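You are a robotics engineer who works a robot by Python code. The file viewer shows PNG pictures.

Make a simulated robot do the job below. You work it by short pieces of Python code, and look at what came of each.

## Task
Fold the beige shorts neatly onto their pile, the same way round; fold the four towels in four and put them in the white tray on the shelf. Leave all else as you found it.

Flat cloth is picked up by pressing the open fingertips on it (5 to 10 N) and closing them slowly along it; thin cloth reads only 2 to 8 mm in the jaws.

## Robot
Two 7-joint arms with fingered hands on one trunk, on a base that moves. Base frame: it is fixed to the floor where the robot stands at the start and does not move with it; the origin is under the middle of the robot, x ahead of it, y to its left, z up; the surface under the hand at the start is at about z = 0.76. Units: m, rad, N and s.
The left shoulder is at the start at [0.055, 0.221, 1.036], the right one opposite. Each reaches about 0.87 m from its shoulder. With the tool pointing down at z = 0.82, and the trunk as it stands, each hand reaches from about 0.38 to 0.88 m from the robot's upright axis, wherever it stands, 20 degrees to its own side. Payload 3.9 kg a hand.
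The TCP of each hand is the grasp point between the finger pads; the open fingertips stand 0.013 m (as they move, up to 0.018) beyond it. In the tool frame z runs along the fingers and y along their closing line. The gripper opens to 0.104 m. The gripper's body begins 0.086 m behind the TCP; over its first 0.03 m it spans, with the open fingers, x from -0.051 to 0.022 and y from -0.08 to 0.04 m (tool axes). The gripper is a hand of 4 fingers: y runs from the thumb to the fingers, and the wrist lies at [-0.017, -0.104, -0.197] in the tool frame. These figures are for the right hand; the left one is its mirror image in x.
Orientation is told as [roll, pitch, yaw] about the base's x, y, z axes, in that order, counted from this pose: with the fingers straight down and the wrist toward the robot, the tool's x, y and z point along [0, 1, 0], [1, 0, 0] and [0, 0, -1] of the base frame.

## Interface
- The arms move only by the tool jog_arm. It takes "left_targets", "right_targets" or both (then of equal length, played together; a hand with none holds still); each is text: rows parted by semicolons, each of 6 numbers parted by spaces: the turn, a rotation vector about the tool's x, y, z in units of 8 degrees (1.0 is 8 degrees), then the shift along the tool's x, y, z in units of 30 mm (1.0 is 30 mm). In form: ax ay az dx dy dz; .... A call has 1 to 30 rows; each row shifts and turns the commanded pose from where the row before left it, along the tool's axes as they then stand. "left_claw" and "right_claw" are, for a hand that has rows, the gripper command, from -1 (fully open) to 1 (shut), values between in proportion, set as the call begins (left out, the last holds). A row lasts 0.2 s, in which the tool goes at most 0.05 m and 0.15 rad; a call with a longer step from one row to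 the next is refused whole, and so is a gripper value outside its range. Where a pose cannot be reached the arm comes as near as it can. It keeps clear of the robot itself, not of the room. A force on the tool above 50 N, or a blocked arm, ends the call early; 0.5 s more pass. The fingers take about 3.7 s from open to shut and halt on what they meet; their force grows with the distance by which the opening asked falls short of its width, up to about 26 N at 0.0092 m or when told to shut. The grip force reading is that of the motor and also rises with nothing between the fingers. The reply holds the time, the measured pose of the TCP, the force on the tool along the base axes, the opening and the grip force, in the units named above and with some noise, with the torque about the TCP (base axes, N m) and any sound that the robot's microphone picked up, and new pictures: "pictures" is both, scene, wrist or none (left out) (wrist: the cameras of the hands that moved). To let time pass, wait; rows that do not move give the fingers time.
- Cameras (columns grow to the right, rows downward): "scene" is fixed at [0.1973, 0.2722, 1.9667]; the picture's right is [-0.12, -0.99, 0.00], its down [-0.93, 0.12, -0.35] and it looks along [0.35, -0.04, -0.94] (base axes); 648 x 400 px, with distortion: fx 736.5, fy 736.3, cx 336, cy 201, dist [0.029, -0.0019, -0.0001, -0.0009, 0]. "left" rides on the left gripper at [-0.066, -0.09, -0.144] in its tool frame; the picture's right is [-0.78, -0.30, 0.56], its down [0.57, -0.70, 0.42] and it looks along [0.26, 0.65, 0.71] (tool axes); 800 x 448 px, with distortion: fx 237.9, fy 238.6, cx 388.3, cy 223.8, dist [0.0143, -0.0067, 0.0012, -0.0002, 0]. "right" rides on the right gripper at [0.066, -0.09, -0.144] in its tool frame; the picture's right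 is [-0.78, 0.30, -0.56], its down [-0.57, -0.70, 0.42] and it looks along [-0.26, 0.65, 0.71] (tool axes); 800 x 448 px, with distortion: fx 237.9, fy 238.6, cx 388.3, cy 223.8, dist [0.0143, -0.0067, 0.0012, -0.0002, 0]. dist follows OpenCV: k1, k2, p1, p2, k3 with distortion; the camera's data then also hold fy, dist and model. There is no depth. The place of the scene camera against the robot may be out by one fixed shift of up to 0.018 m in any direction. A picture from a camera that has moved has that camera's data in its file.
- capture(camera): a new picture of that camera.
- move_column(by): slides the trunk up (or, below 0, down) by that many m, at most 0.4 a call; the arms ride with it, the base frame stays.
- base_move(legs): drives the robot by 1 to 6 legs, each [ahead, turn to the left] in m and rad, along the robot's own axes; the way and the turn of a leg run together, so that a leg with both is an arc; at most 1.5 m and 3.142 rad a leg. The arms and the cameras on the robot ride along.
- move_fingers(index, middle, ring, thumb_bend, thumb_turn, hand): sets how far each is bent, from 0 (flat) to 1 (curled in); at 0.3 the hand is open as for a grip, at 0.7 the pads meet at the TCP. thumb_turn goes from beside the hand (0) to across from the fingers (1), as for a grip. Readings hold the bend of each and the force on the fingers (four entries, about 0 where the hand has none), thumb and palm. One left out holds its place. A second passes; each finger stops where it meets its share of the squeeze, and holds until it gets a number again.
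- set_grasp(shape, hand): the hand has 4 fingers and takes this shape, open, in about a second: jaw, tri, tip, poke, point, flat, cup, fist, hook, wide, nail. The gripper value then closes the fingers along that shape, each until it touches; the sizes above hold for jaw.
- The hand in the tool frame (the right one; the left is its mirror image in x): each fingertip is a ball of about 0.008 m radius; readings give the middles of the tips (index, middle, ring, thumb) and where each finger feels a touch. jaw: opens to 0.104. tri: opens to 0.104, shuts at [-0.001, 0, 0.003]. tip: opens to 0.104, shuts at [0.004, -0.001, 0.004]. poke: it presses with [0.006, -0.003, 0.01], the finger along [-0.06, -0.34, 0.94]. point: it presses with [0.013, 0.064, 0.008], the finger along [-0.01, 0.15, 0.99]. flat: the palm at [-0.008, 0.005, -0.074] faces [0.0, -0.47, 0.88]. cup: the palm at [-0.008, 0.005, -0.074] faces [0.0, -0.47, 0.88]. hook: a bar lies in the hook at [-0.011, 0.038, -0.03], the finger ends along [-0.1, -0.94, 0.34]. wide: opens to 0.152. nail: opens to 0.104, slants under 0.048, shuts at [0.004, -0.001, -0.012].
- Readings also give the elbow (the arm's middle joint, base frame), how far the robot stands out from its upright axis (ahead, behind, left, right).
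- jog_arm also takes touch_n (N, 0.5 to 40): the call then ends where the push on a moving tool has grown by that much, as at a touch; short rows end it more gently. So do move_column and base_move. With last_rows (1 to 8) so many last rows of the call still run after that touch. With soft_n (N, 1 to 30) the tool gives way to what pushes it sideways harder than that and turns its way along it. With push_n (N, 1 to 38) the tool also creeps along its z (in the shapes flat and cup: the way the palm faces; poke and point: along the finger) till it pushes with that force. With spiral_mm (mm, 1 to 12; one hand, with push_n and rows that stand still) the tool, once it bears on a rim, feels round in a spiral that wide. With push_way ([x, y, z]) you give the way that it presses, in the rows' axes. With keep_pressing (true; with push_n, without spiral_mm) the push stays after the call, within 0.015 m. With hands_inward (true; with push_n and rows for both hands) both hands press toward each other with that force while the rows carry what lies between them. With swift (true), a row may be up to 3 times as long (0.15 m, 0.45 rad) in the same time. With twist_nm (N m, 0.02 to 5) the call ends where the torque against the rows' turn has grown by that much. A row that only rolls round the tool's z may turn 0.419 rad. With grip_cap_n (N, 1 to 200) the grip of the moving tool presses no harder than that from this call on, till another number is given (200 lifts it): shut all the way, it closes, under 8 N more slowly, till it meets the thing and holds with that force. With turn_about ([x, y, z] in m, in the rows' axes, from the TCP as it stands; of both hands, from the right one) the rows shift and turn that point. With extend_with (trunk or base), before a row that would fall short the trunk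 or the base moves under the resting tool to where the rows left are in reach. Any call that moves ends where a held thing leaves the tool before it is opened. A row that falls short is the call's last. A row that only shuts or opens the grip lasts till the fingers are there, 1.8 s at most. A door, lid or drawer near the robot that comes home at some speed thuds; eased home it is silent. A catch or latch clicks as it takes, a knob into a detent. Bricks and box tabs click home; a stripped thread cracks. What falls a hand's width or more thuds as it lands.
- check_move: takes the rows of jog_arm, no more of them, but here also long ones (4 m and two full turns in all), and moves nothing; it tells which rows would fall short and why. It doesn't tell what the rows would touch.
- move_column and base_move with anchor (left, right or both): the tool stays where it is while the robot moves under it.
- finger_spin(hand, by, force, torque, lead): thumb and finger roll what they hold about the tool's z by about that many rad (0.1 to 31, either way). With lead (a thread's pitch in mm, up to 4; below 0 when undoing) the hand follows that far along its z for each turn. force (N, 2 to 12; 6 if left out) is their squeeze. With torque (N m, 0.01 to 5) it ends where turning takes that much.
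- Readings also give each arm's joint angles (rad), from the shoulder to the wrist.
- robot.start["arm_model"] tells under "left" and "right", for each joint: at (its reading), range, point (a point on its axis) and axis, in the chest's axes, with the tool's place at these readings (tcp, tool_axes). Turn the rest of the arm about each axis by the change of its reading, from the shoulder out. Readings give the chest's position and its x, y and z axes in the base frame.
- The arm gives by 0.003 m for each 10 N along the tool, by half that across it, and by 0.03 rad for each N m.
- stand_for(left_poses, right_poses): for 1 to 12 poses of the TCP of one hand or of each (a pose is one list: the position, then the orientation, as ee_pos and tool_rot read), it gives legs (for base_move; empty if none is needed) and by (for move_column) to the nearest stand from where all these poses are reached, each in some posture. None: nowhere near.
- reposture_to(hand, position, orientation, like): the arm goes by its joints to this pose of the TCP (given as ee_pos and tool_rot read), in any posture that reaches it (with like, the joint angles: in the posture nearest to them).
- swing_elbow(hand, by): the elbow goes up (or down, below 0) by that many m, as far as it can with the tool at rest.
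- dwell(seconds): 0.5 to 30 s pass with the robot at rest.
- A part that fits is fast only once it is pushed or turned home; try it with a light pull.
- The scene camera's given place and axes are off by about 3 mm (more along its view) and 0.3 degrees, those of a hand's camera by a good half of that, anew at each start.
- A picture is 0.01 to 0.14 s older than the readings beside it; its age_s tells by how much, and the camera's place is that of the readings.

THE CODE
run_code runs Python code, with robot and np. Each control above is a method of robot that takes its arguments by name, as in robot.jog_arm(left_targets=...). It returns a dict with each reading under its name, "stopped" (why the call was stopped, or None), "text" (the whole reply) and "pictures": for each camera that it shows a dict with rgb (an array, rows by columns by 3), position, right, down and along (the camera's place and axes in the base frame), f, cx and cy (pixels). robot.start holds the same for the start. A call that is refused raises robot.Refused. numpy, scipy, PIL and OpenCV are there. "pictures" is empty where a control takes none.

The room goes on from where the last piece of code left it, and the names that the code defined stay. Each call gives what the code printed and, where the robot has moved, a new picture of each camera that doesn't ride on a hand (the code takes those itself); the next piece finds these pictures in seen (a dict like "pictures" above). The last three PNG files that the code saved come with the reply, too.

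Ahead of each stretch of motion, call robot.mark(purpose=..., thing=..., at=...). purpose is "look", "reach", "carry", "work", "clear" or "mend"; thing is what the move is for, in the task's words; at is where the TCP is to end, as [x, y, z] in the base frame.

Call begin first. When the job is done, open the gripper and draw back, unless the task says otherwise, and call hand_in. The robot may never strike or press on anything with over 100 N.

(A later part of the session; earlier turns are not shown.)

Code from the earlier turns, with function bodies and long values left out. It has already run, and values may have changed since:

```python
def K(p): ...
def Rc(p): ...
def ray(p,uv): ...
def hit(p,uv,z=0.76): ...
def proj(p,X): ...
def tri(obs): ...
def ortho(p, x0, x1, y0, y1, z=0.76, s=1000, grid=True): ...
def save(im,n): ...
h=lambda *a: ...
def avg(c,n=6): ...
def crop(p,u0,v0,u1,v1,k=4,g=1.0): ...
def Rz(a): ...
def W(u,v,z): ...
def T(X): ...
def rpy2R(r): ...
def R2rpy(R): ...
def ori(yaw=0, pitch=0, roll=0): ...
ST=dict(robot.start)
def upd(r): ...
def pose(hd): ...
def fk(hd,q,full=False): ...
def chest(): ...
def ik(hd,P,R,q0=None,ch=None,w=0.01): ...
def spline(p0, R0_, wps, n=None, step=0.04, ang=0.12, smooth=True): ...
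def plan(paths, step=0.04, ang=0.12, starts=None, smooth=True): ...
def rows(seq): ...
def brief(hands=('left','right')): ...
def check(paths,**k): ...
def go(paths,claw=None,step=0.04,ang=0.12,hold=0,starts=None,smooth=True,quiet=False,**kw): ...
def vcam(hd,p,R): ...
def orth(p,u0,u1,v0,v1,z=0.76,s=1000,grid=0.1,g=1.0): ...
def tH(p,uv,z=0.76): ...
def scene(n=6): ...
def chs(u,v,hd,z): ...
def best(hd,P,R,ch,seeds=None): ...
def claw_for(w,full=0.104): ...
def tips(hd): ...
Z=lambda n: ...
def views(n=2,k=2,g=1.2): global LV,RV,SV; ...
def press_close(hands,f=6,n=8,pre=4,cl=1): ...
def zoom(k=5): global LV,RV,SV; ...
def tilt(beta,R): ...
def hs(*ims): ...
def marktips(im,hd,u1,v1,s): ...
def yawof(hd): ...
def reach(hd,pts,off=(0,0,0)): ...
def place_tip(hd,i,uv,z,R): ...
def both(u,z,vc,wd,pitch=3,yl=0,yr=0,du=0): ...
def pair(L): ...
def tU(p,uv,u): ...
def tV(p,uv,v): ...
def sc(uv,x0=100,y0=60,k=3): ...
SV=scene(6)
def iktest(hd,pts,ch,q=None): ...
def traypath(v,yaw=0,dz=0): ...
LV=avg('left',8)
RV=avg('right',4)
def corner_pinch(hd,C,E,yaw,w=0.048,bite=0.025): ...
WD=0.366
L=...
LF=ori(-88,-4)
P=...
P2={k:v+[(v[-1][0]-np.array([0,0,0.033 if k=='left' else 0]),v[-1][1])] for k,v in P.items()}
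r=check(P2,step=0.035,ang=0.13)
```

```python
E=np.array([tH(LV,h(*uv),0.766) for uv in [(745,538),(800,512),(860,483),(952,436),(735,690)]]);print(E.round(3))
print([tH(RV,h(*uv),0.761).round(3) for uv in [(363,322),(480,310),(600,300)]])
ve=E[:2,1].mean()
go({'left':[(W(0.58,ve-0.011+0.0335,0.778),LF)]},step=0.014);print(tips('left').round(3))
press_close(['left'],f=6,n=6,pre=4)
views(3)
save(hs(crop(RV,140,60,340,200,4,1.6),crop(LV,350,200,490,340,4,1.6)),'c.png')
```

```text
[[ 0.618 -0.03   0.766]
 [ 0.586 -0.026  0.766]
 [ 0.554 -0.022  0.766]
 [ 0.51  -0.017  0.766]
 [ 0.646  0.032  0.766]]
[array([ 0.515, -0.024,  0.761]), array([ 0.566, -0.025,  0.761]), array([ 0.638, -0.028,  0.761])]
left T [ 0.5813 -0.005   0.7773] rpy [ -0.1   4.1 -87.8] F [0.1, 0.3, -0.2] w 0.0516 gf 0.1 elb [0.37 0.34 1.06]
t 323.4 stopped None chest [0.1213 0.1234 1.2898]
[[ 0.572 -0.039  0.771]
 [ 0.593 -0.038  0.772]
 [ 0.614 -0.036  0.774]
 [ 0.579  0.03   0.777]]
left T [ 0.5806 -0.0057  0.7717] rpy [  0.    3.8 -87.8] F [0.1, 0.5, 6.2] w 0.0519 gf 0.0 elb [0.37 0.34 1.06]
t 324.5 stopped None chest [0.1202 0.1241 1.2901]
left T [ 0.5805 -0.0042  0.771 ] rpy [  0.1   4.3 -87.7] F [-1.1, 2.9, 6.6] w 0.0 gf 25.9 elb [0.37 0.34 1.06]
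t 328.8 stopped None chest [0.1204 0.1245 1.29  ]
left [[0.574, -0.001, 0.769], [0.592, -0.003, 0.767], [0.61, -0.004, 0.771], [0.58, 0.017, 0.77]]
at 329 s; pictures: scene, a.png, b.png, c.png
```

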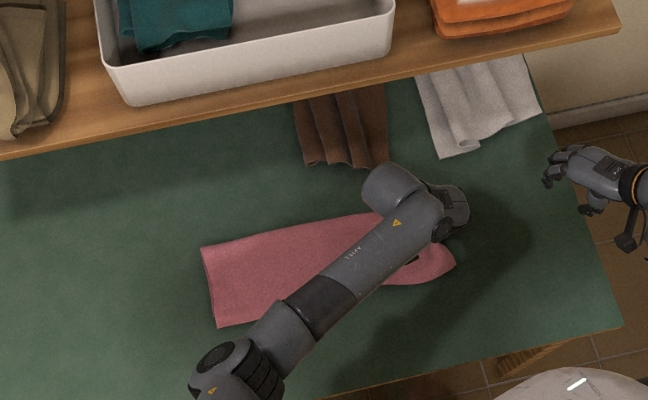

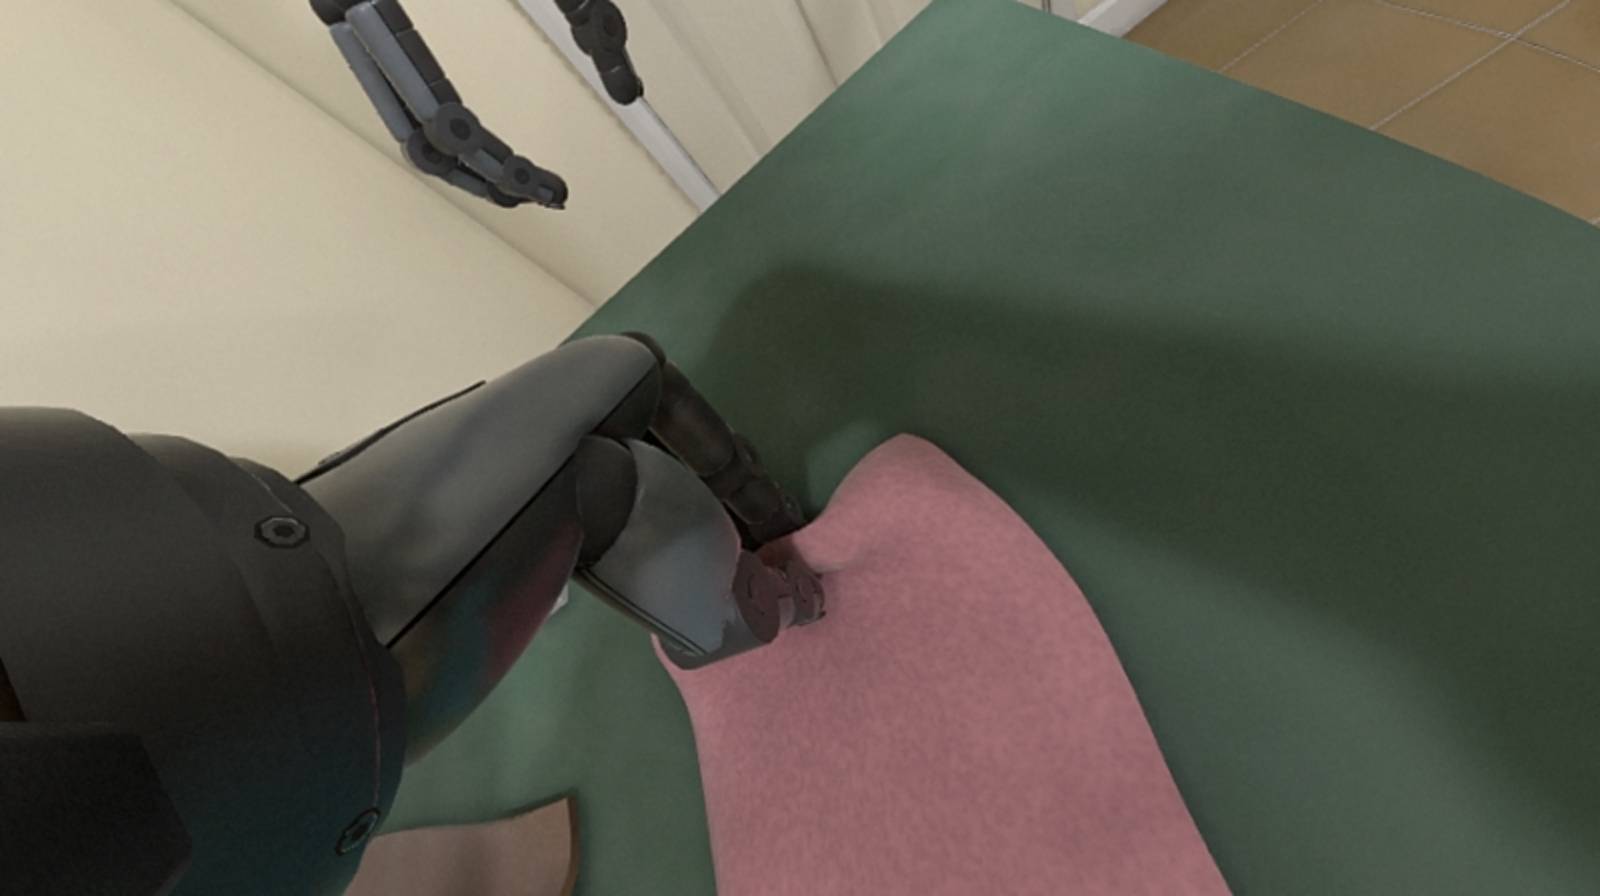

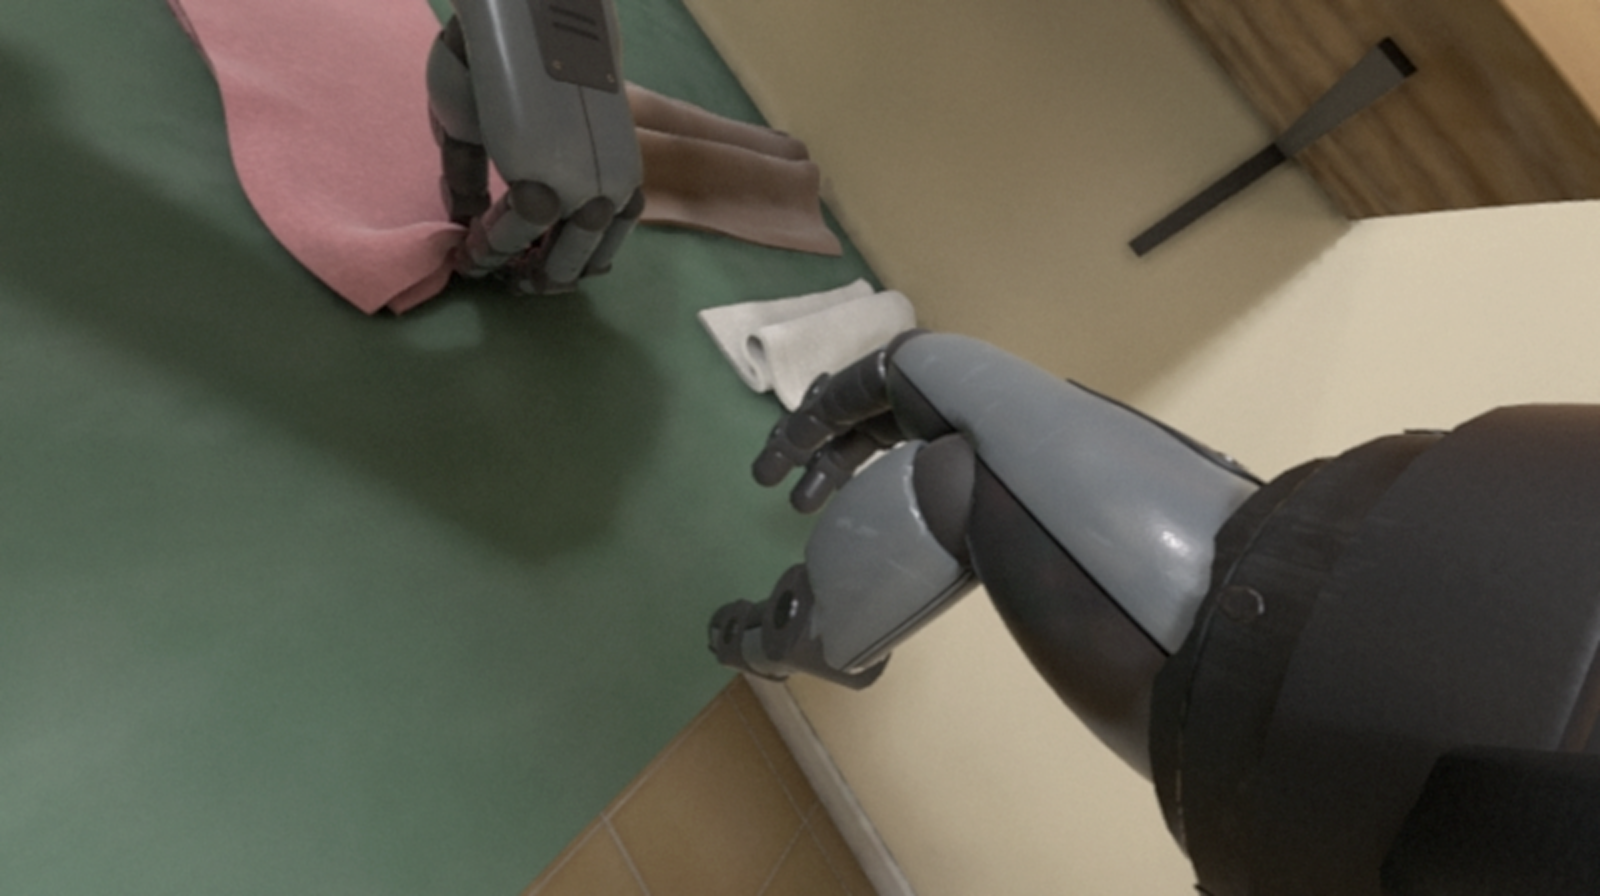

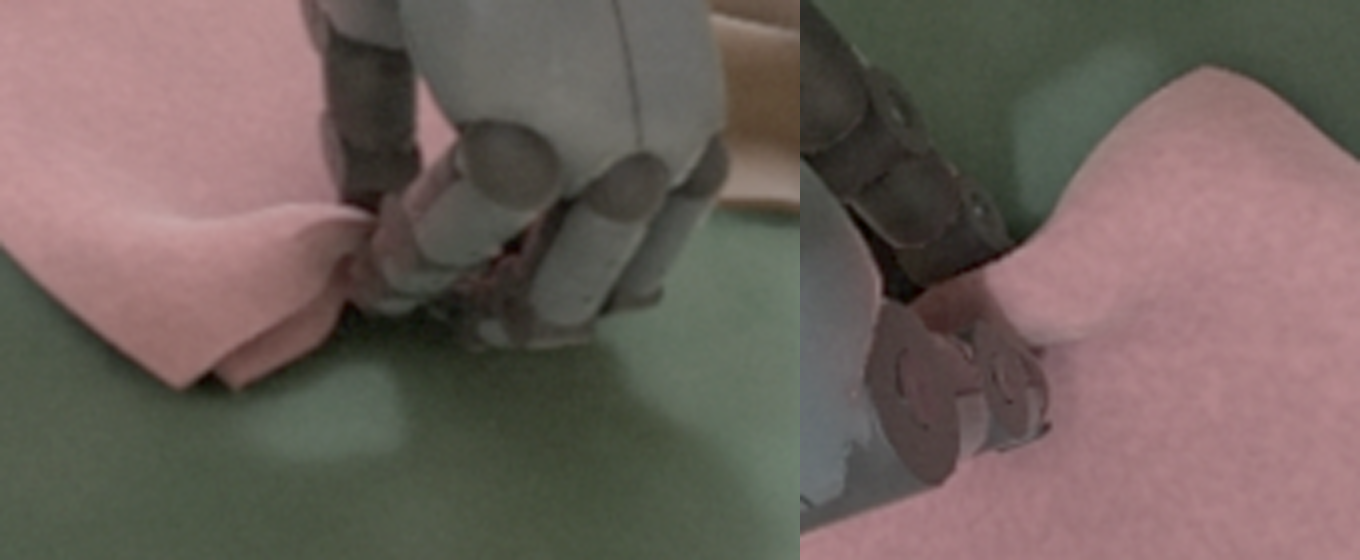

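```python
def flip_path(u0,v0,u1,v1):
    f=[(0.03,0.80,-88,-2),(0.135,0.845,-89,3),(0.26,0.88,-90,8),(0.415,0.903,-90,15),(0.60,0.903,-90,23),(0.79,0.875,-90,30),(0.93,0.835,-90,33),(1,0.803,-90,33)]
    return [(W(u0+(u1-u0)*s,v0+(v1-v0)*s,z),ori(y,t)) for s,z,y,t in f]
P={'left':flip_path(0.5805,-0.004,0.583,0.316)}
r=check(P,step=0.025)
if 'every row' in r['text']:
    robot.mark(purpose='work',thing='pink towel',at=W(0.583,0.318,0.79).tolist())
    go(P,step=0.025)
    views(2)
    save(orth(SV,0.4,0.8,-0.1,0.55,0.77,1600,0.05,1.3),'c.png')
```

```text
17 rows: every row is in reach
left fingertips at the last pose, as now bent (base frame): [[0.542, 0.378, 0.795], [0.559, 0.376, 0.795], [0.577, 0.379, 0.799], [0.547, 0.394, 0.783]]
left T [0.5854 0.3157 0.7976] rpy [ -0.4 -33.2 -90.3] F [0.0, -0.2, -0.4] w 0.0 gf 26.5 elb [0.29 0.5  1.06]
t 332.7 stopped None chest [0.1215 0.1237 1.29  ]
at 333 s; pictures: scene, a.png, b.png, c.png
```

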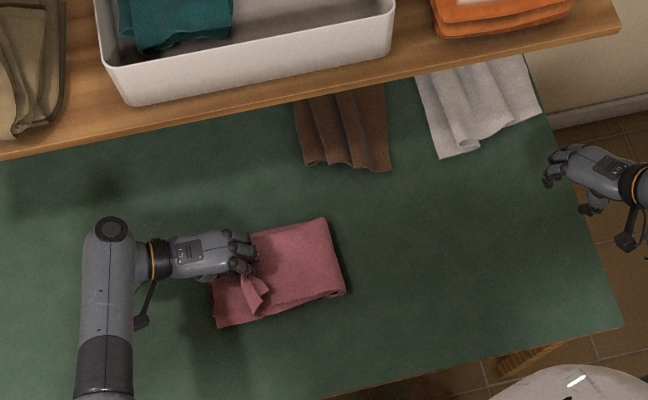

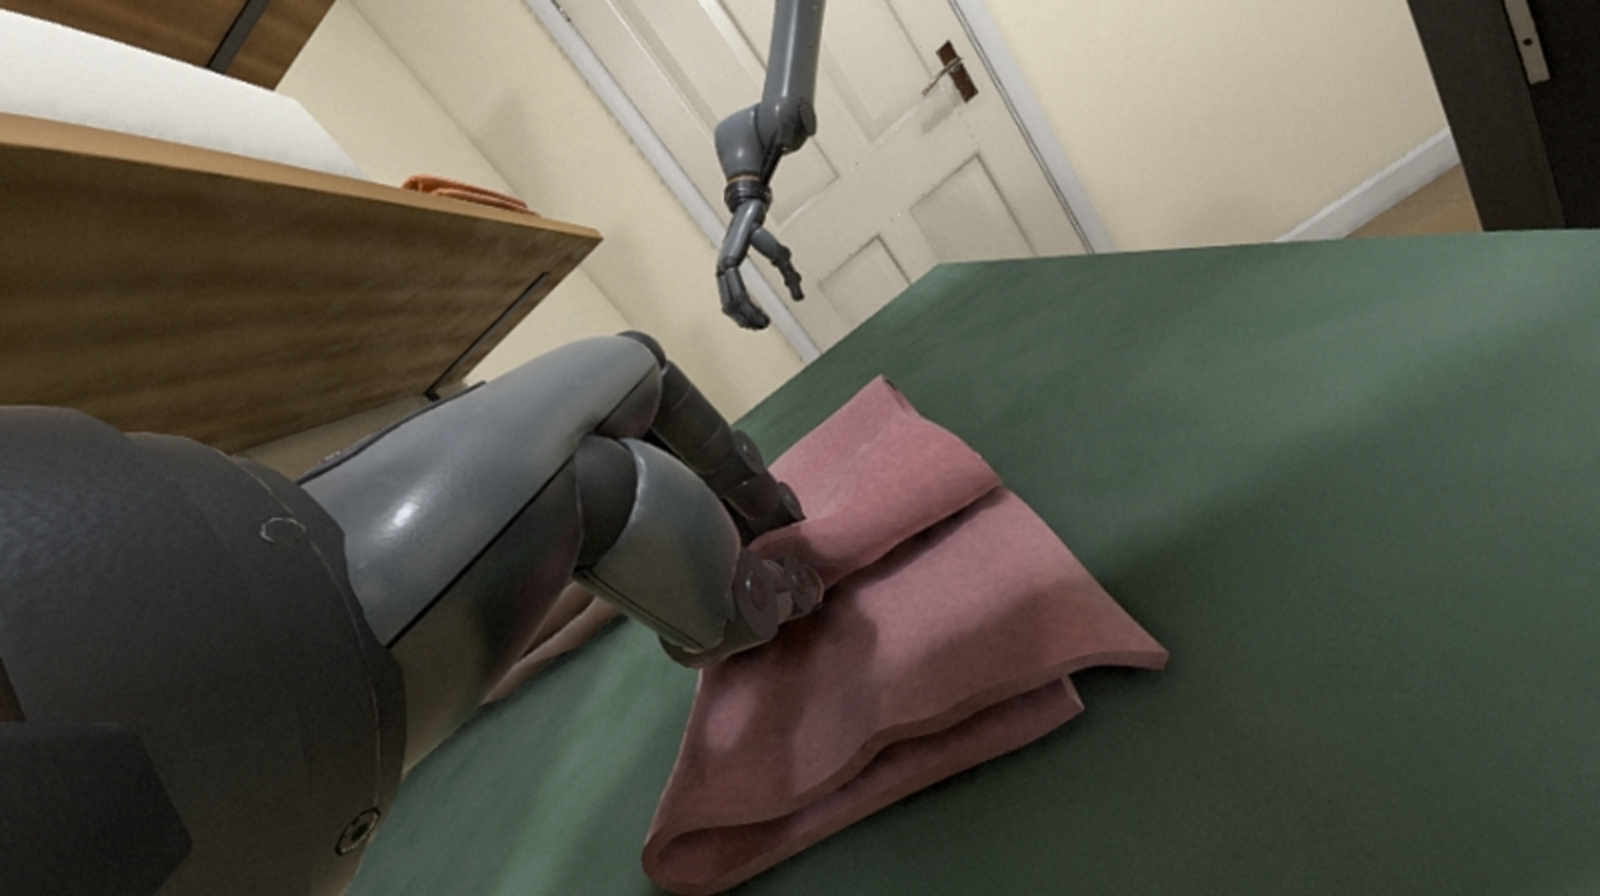

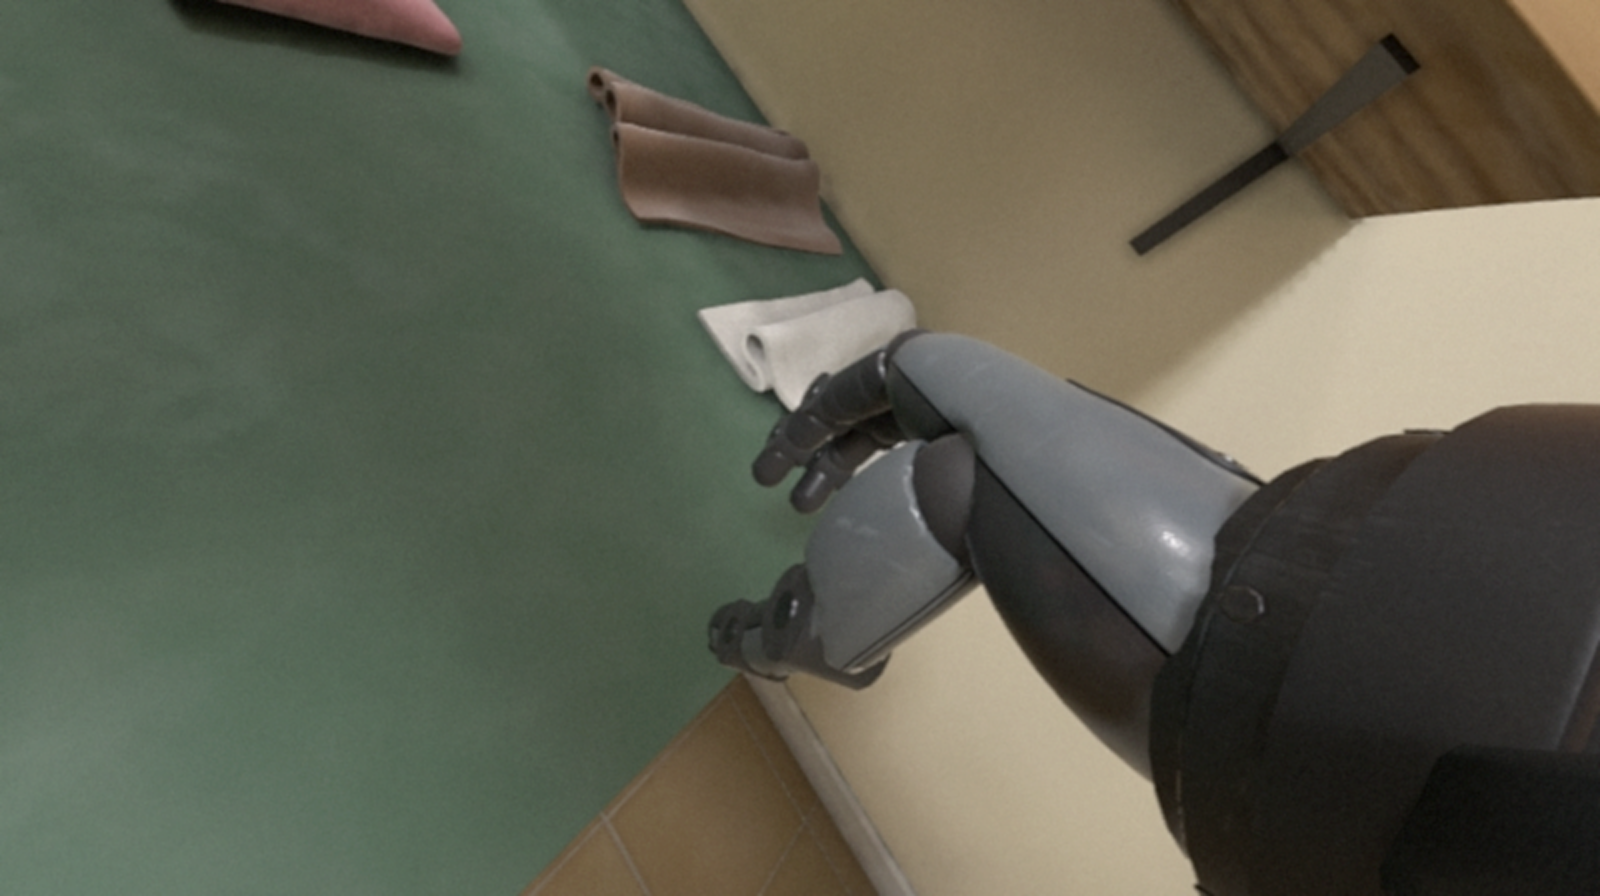

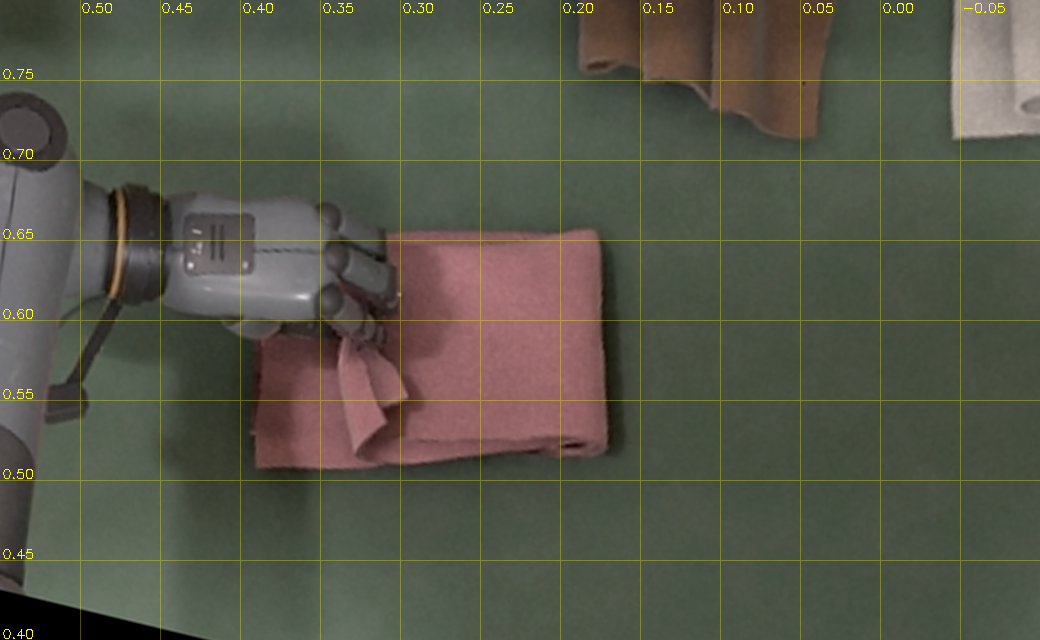

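```python
def flip_release(u,v):
    go({'left':[(W(u,v+0.002,0.791),ori(-90,22))]},step=0.01,quiet=True)
    go({'left':[(W(u,v+0.016,0.791),ori(-90,10))]},step=0.003,claw={'left':claw_for(0.036)})
    go({'left':[(W(u,v+0.053,0.789),ori(-90,4)),(W(u,v+0.09,0.791),ori(-90,3)),(W(u,v+0.105,0.815),ori(-89,1)),(W(u,v+0.085,0.85),ori(-88,-2))]},step=0.018)
flip_release(0.583,0.317)
views(3)
save(orth(SV,0.4,0.8,-0.1,0.55,0.77,1600,0.05,1.3),'c.png')
```

```text
left T [0.5829 0.3336 0.7899] rpy [ -0.3  -9.8 -90. ] F [0.0, 0.2, -0.7] w 0.036 gf 0.0 elb [0.27 0.53 1.08]
t 334.8 stopped None chest [0.1213 0.1235 1.2899]
left T [0.5826 0.4014 0.8507] rpy [  0.1   2.3 -88.2] F [0.4, -0.2, -0.7] w 0.036 gf 0.1 elb [0.26 0.58 1.12]
t 336.8 stopped None chest [0.1209 0.1234 1.2897]
at 337 s; pictures: scene, a.png, b.png, c.png
```

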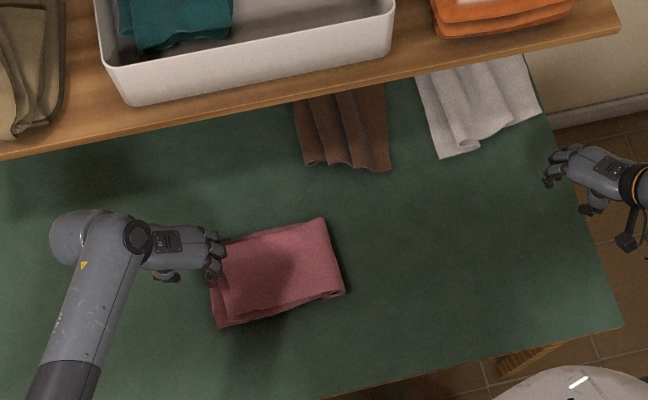

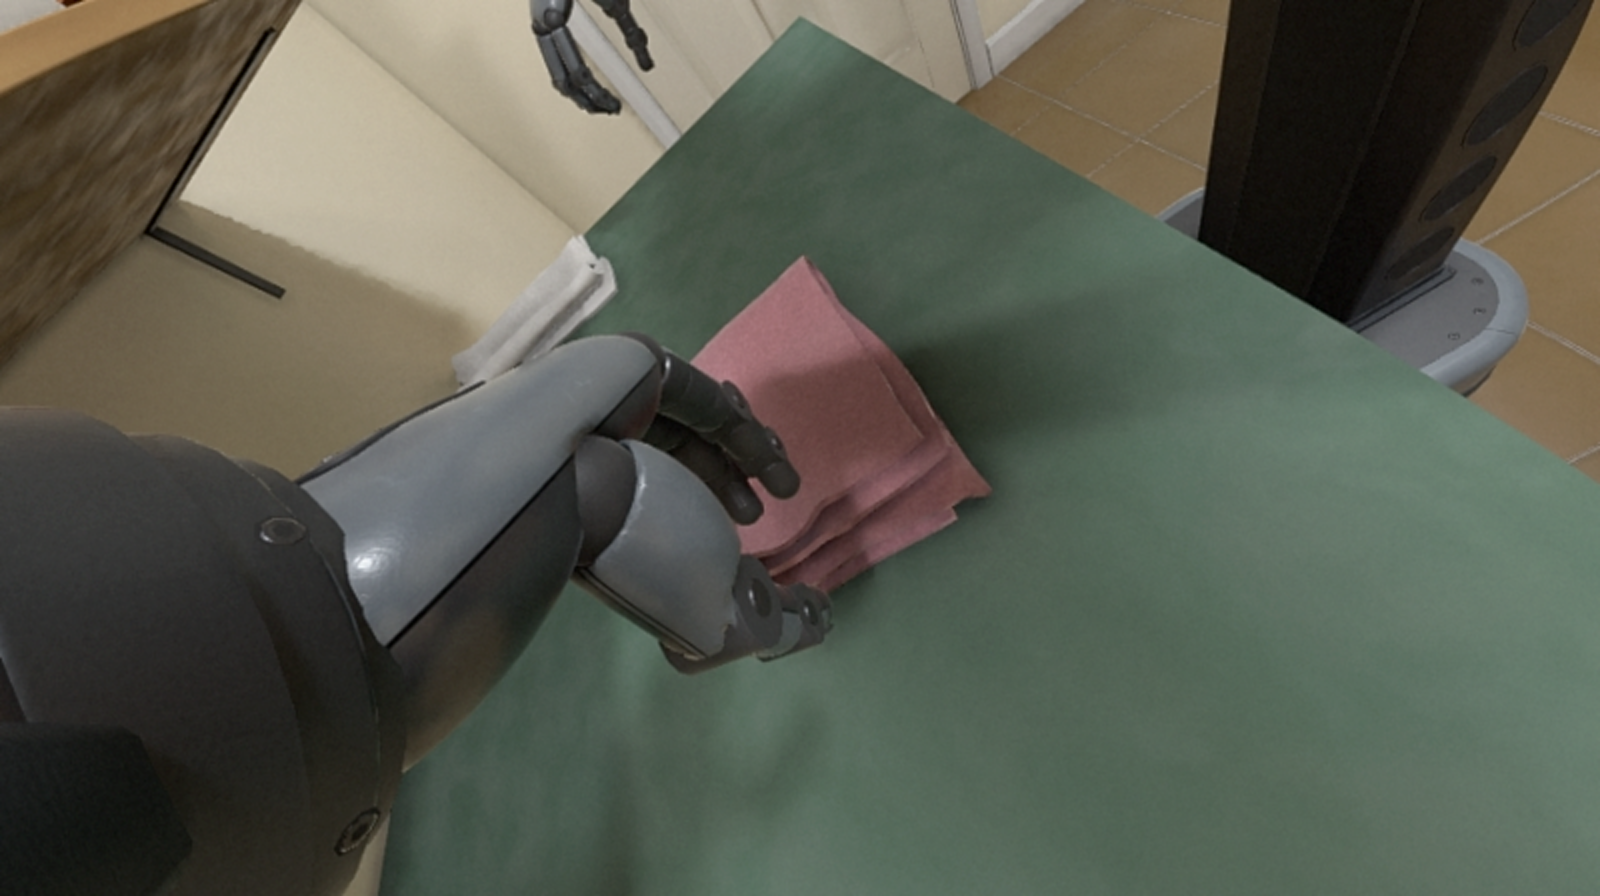

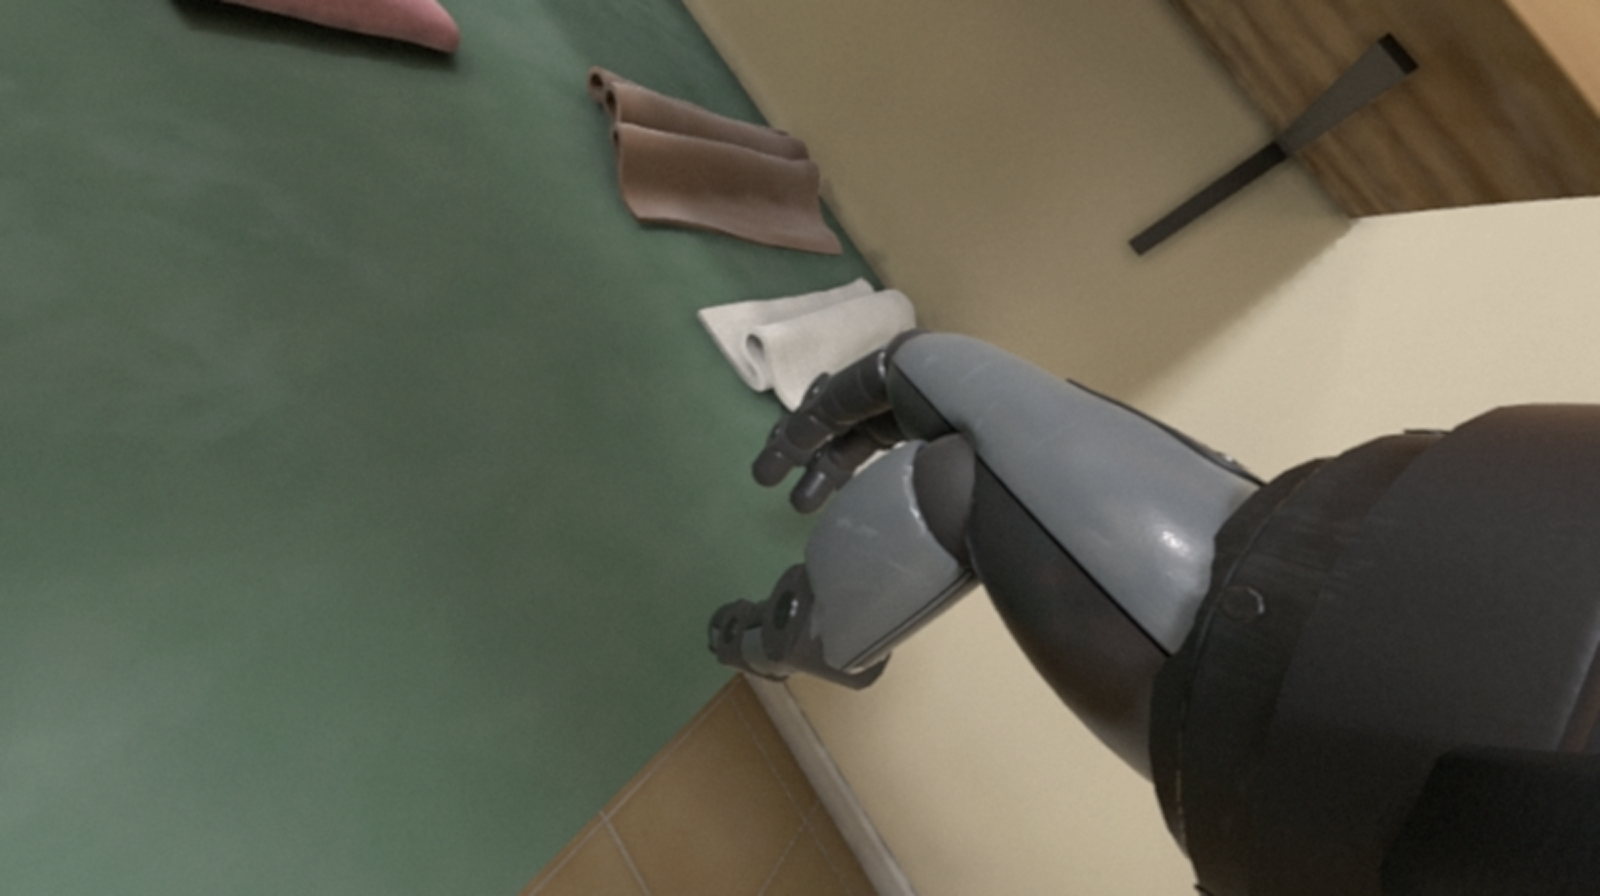

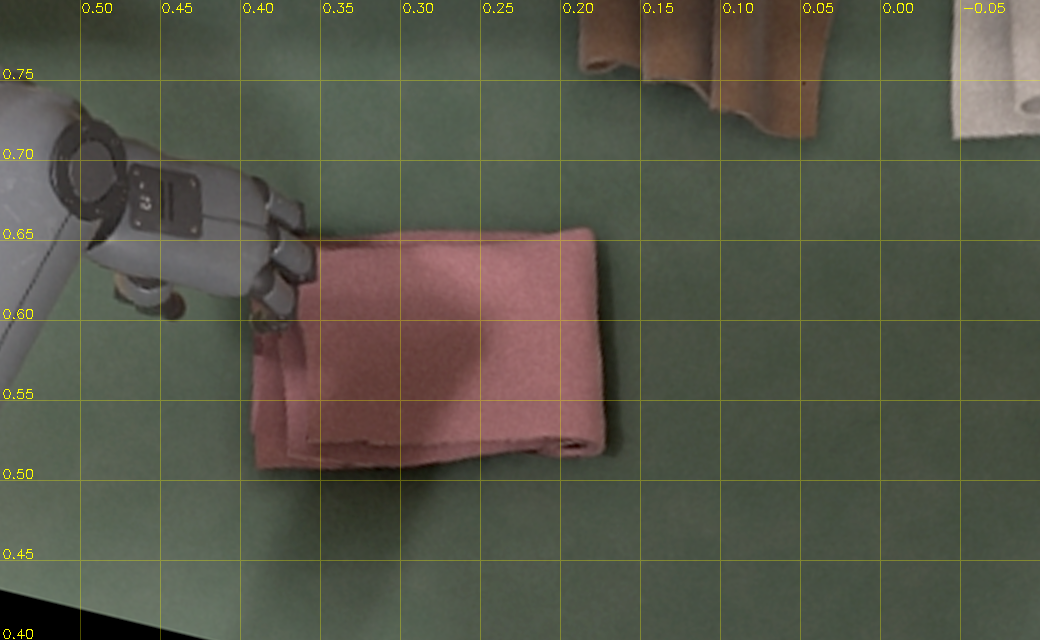

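```python
LC=ori(-91,-8)
robot.mark(purpose='reach',thing='pink towel',at=W(0.584,0.197,0.775).tolist())
go({'left':[(W(0.583,0.31,0.853),ori(-89,-4)),(W(0.584,0.215,0.835),ori(-91,-7)),(W(0.584,0.197,0.808),LC)]},claw={'left':claw_for(0.049)},step=0.03)
views(2);print(tips('left').round(3))
save(orth(LV,0.48,0.68,0.12,0.32,0.778,3000,0.02,1.3),'b.png')
```

```text
left T [0.5843 0.1962 0.809 ] rpy [  0.2   7.8 -90.9] F [0.0, 0.1, -0.7] w 0.0478 gf 0.1 elb [0.32 0.48 1.07]
t 338.9 stopped None chest [0.1213 0.1235 1.2897]
[[0.574 0.165 0.801]
 [0.595 0.164 0.801]
 [0.616 0.163 0.805]
 [0.585 0.229 0.81 ]]
at 339 s; pictures: scene, a.png, b.png
```

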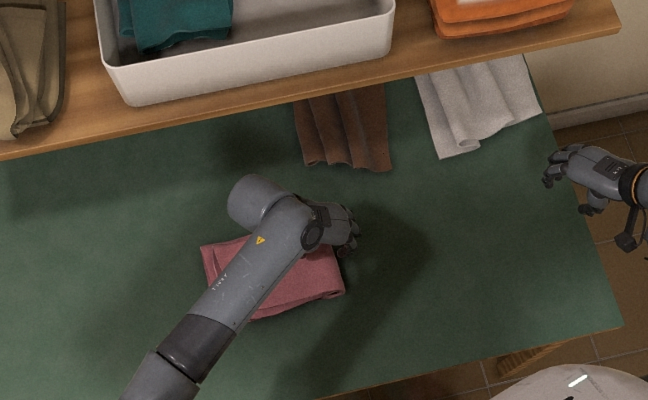

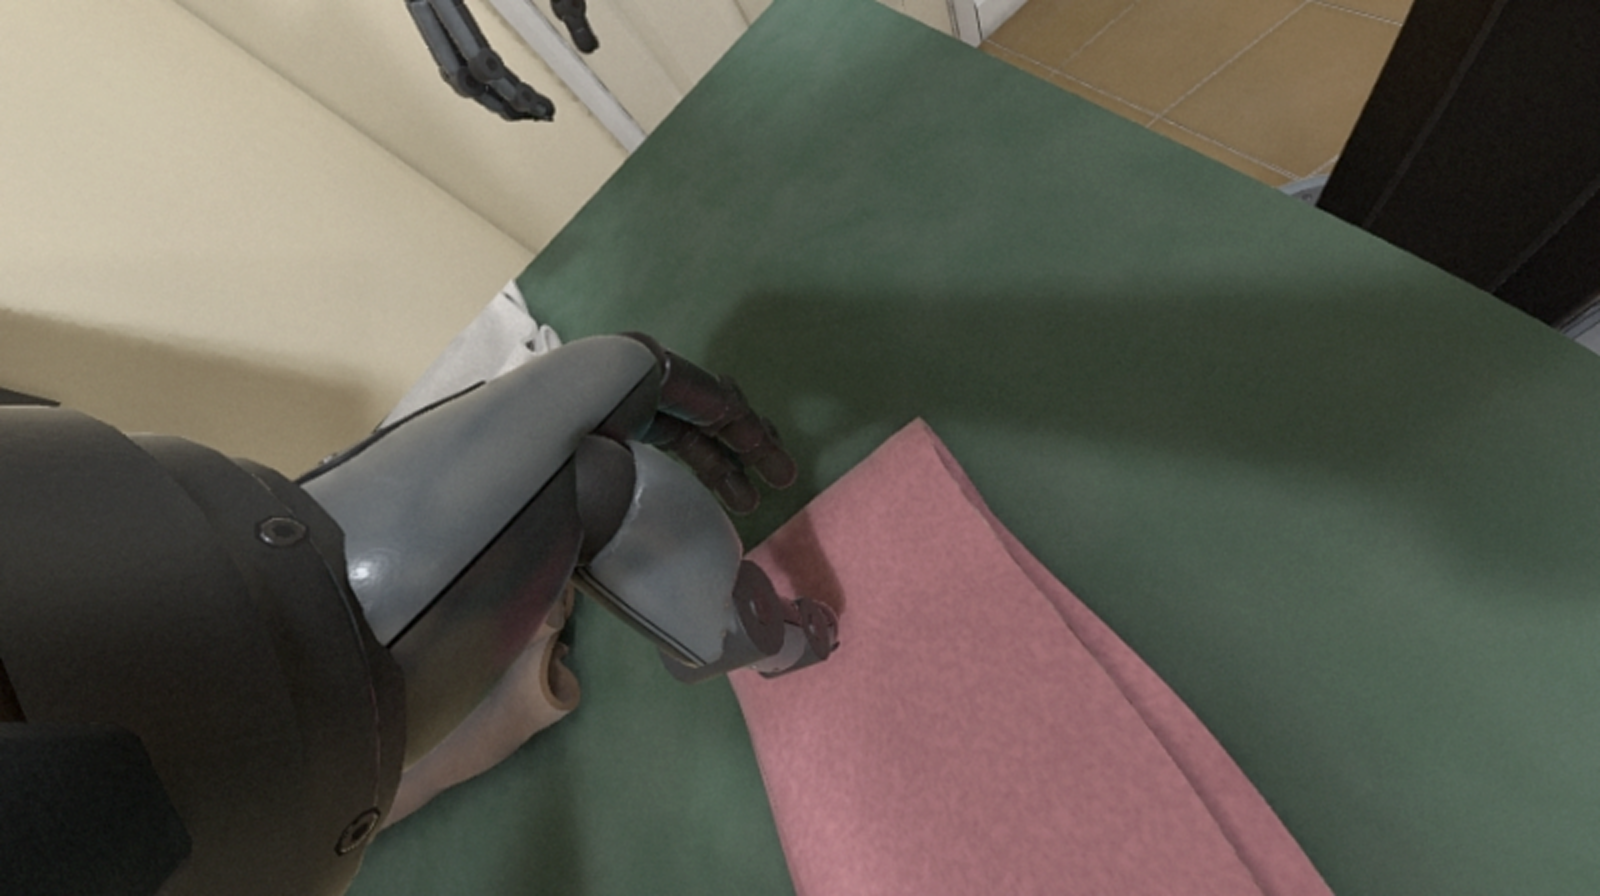

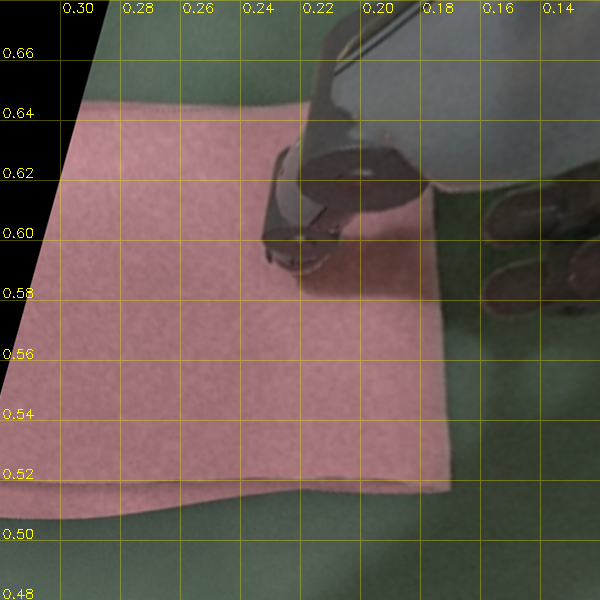

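```python
go({'left':[(W(0.578,0.196,0.781),LC)]},step=0.015)
press_close(['left'],f=6,n=6,pre=4)
def lift_path(u,v,vt,yaw=0):
    return [(W(u,v+0.017,0.825),ori(-90,-5)),(W(u+0.005,v+0.06,0.915),ori(-86,2)),(W(0.595,v+0.06+(vt-v-0.06)*0.2,1.01),ori(-68,12)),(W(0.605,v+0.06+(vt-v-0.06)*0.45,1.09),ori(-48,23)),
            (W(0.625,v+0.06+(vt-v-0.06)*0.75,1.21),ori(-22+yaw,40)),(W(0.685,vt,1.35),ori(-4+yaw,57)),(W(0.765,vt,1.378),ori(yaw,60)),(W(0.822,vt,1.372),ori(yaw,58)),(W(0.82,vt,1.335),ori(yaw,48))]
P={'left':lift_path(0.578,0.199,0.15)}
check(P,step=0.045,ang=0.14)
q=np.array(ST['left_joint angles'])
iktest('left',[(T(p),R) for p,R in P['left']]+[((u,0.15,z),ori(0,t)) for u,z,t in [(0.785,1.305,38),(0.855,1.245,27),(0.94,1.16,21),(0.965,1.136,22)]],None)
views(2)
```

```text
left T [0.5777 0.1966 0.7809] rpy [ -0.2   7.9 -91. ] F [0.1, 0.7, 0.0] w 0.0481 gf 0.0 elb [0.32 0.48 1.06]
t 339.6 stopped None chest [0.1211 0.1238 1.2897]
left T [0.5784 0.1971 0.7749] rpy [ -0.1   8.  -91. ] F [0.1, -1.1, 2.9] w 0.0487 gf 0.0 elb [0.32 0.48 1.06]
t 340.9 stopped None chest [0.1208 0.1236 1.2897]
left T [0.5784 0.1986 0.7746] rpy [  0.    8.2 -90.9] F [-1.1, 2.6, 7.4] w 0.0003 gf 25.9 elb [0.32 0.48 1.06]
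t 344.3 stopped None chest [0.1202 0.1238 1.2897]
left [[0.571, 0.198, 0.771], [0.59, 0.197, 0.77], [0.608, 0.197, 0.773], [0.579, 0.222, 0.775]]
23 rows: every row is in reach
left fingertips at the last pose, as now bent (base frame): [[0.803, 0.232, 1.331], [0.802, 0.25, 1.33], [0.797, 0.267, 1.332], [0.786, 0.237, 1.313]]
   [0.578 0.216 0.825] err 0.0 0.0 q [ 0.36  0.66 -0.77  1.8   1.12 -1.18 -0.82] elb [0.31 0.5  1.07] wr [0.59 0.3  1.03]
   [0.583 0.259 0.915] err 0.0 0.0 q [ 0.29  0.81 -0.52  2.    1.34 -1.25 -0.8 ] elb [0.28 0.54 1.1 ] wr [0.59 0.37 1.11]
   [0.595 0.237 1.01 ] err 0.0 0.0 q [ 0.19  0.79 -0.33  2.23  1.24 -1.17 -0.43] elb [0.26 0.55 1.09] wr [0.56 0.38 1.18]
   [0.605 0.21  1.09 ] err 0.0 0.0 q [ 0.11  0.62 -0.3   2.43  0.8  -1.13 -0.01] elb [0.24 0.51 1.05] wr [0.5  0.35 1.23]
   [0.625 0.177 1.21 ] err 0.0 0.0 q [ 0.14 -0.04 -0.52  2.48 -0.14 -1.28  0.11] elb [0.25 0.32 1.01] wr [0.44 0.27 1.29]
   [0.685 0.15  1.35 ] err 0.0 0.0 q [ 0.54 -0.18 -0.52  2.16 -0.66 -1.2   0.39] elb [0.35 0.27 1.06] wr [0.47 0.18 1.37]
   [0.765 0.15  1.378] err 0.0 0.0 q [ 0.74 -0.16 -0.37  1.87 -0.67 -1.07  0.51] elb [0.39 0.27 1.09] wr [0.54 0.17 1.39]
   [0.822 0.15  1.372] err 0.0 0.0 q [ 0.85 -0.13 -0.28  1.67 -0.62 -0.99  0.55] elb [0.42 0.27 1.12] wr [0.6  0.17 1.39]
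   [0.82  0.15  1.335] err 0.0 0.0 q [ 0.86 -0.16 -0.26  1.67 -0.53 -1.14  0.48] elb [0.41 0.26 1.12] wr [0.6  0.17 1.39]
   [0.785 0.15  1.305] err 0.0 0.0 q [ 0.83 -0.22 -0.27  1.76 -0.49 -1.36  0.4 ] elb [0.4  0.25 1.11] wr [0.58 0.17 1.4 ]
   [0.855 0.15  1.245] err 0.0 0.0 q [ 0.97 -0.18 -0.15  1.42 -0.36 -1.3   0.44] elb [0.43 0.26 1.14] wr [0.67 0.17 1.37]
   [0.94 0.15 1.16] err 0.0 0.0 q [ 1.15 -0.1  -0.12  0.86 -0.25 -1.02  0.54] elb [0.46 0.26 1.19] wr [0.77 0.17 1.31]
   [0.965 0.15  1.136] err 0.0 0.0 q [ 1.23 -0.09 -0.14  0.63 -0.24 -0.85  0.62] elb [0.47 0.26 1.21] wr [0.79 0.17 1.28]
at 344 s; pictures: scene, a.png, b.png
```

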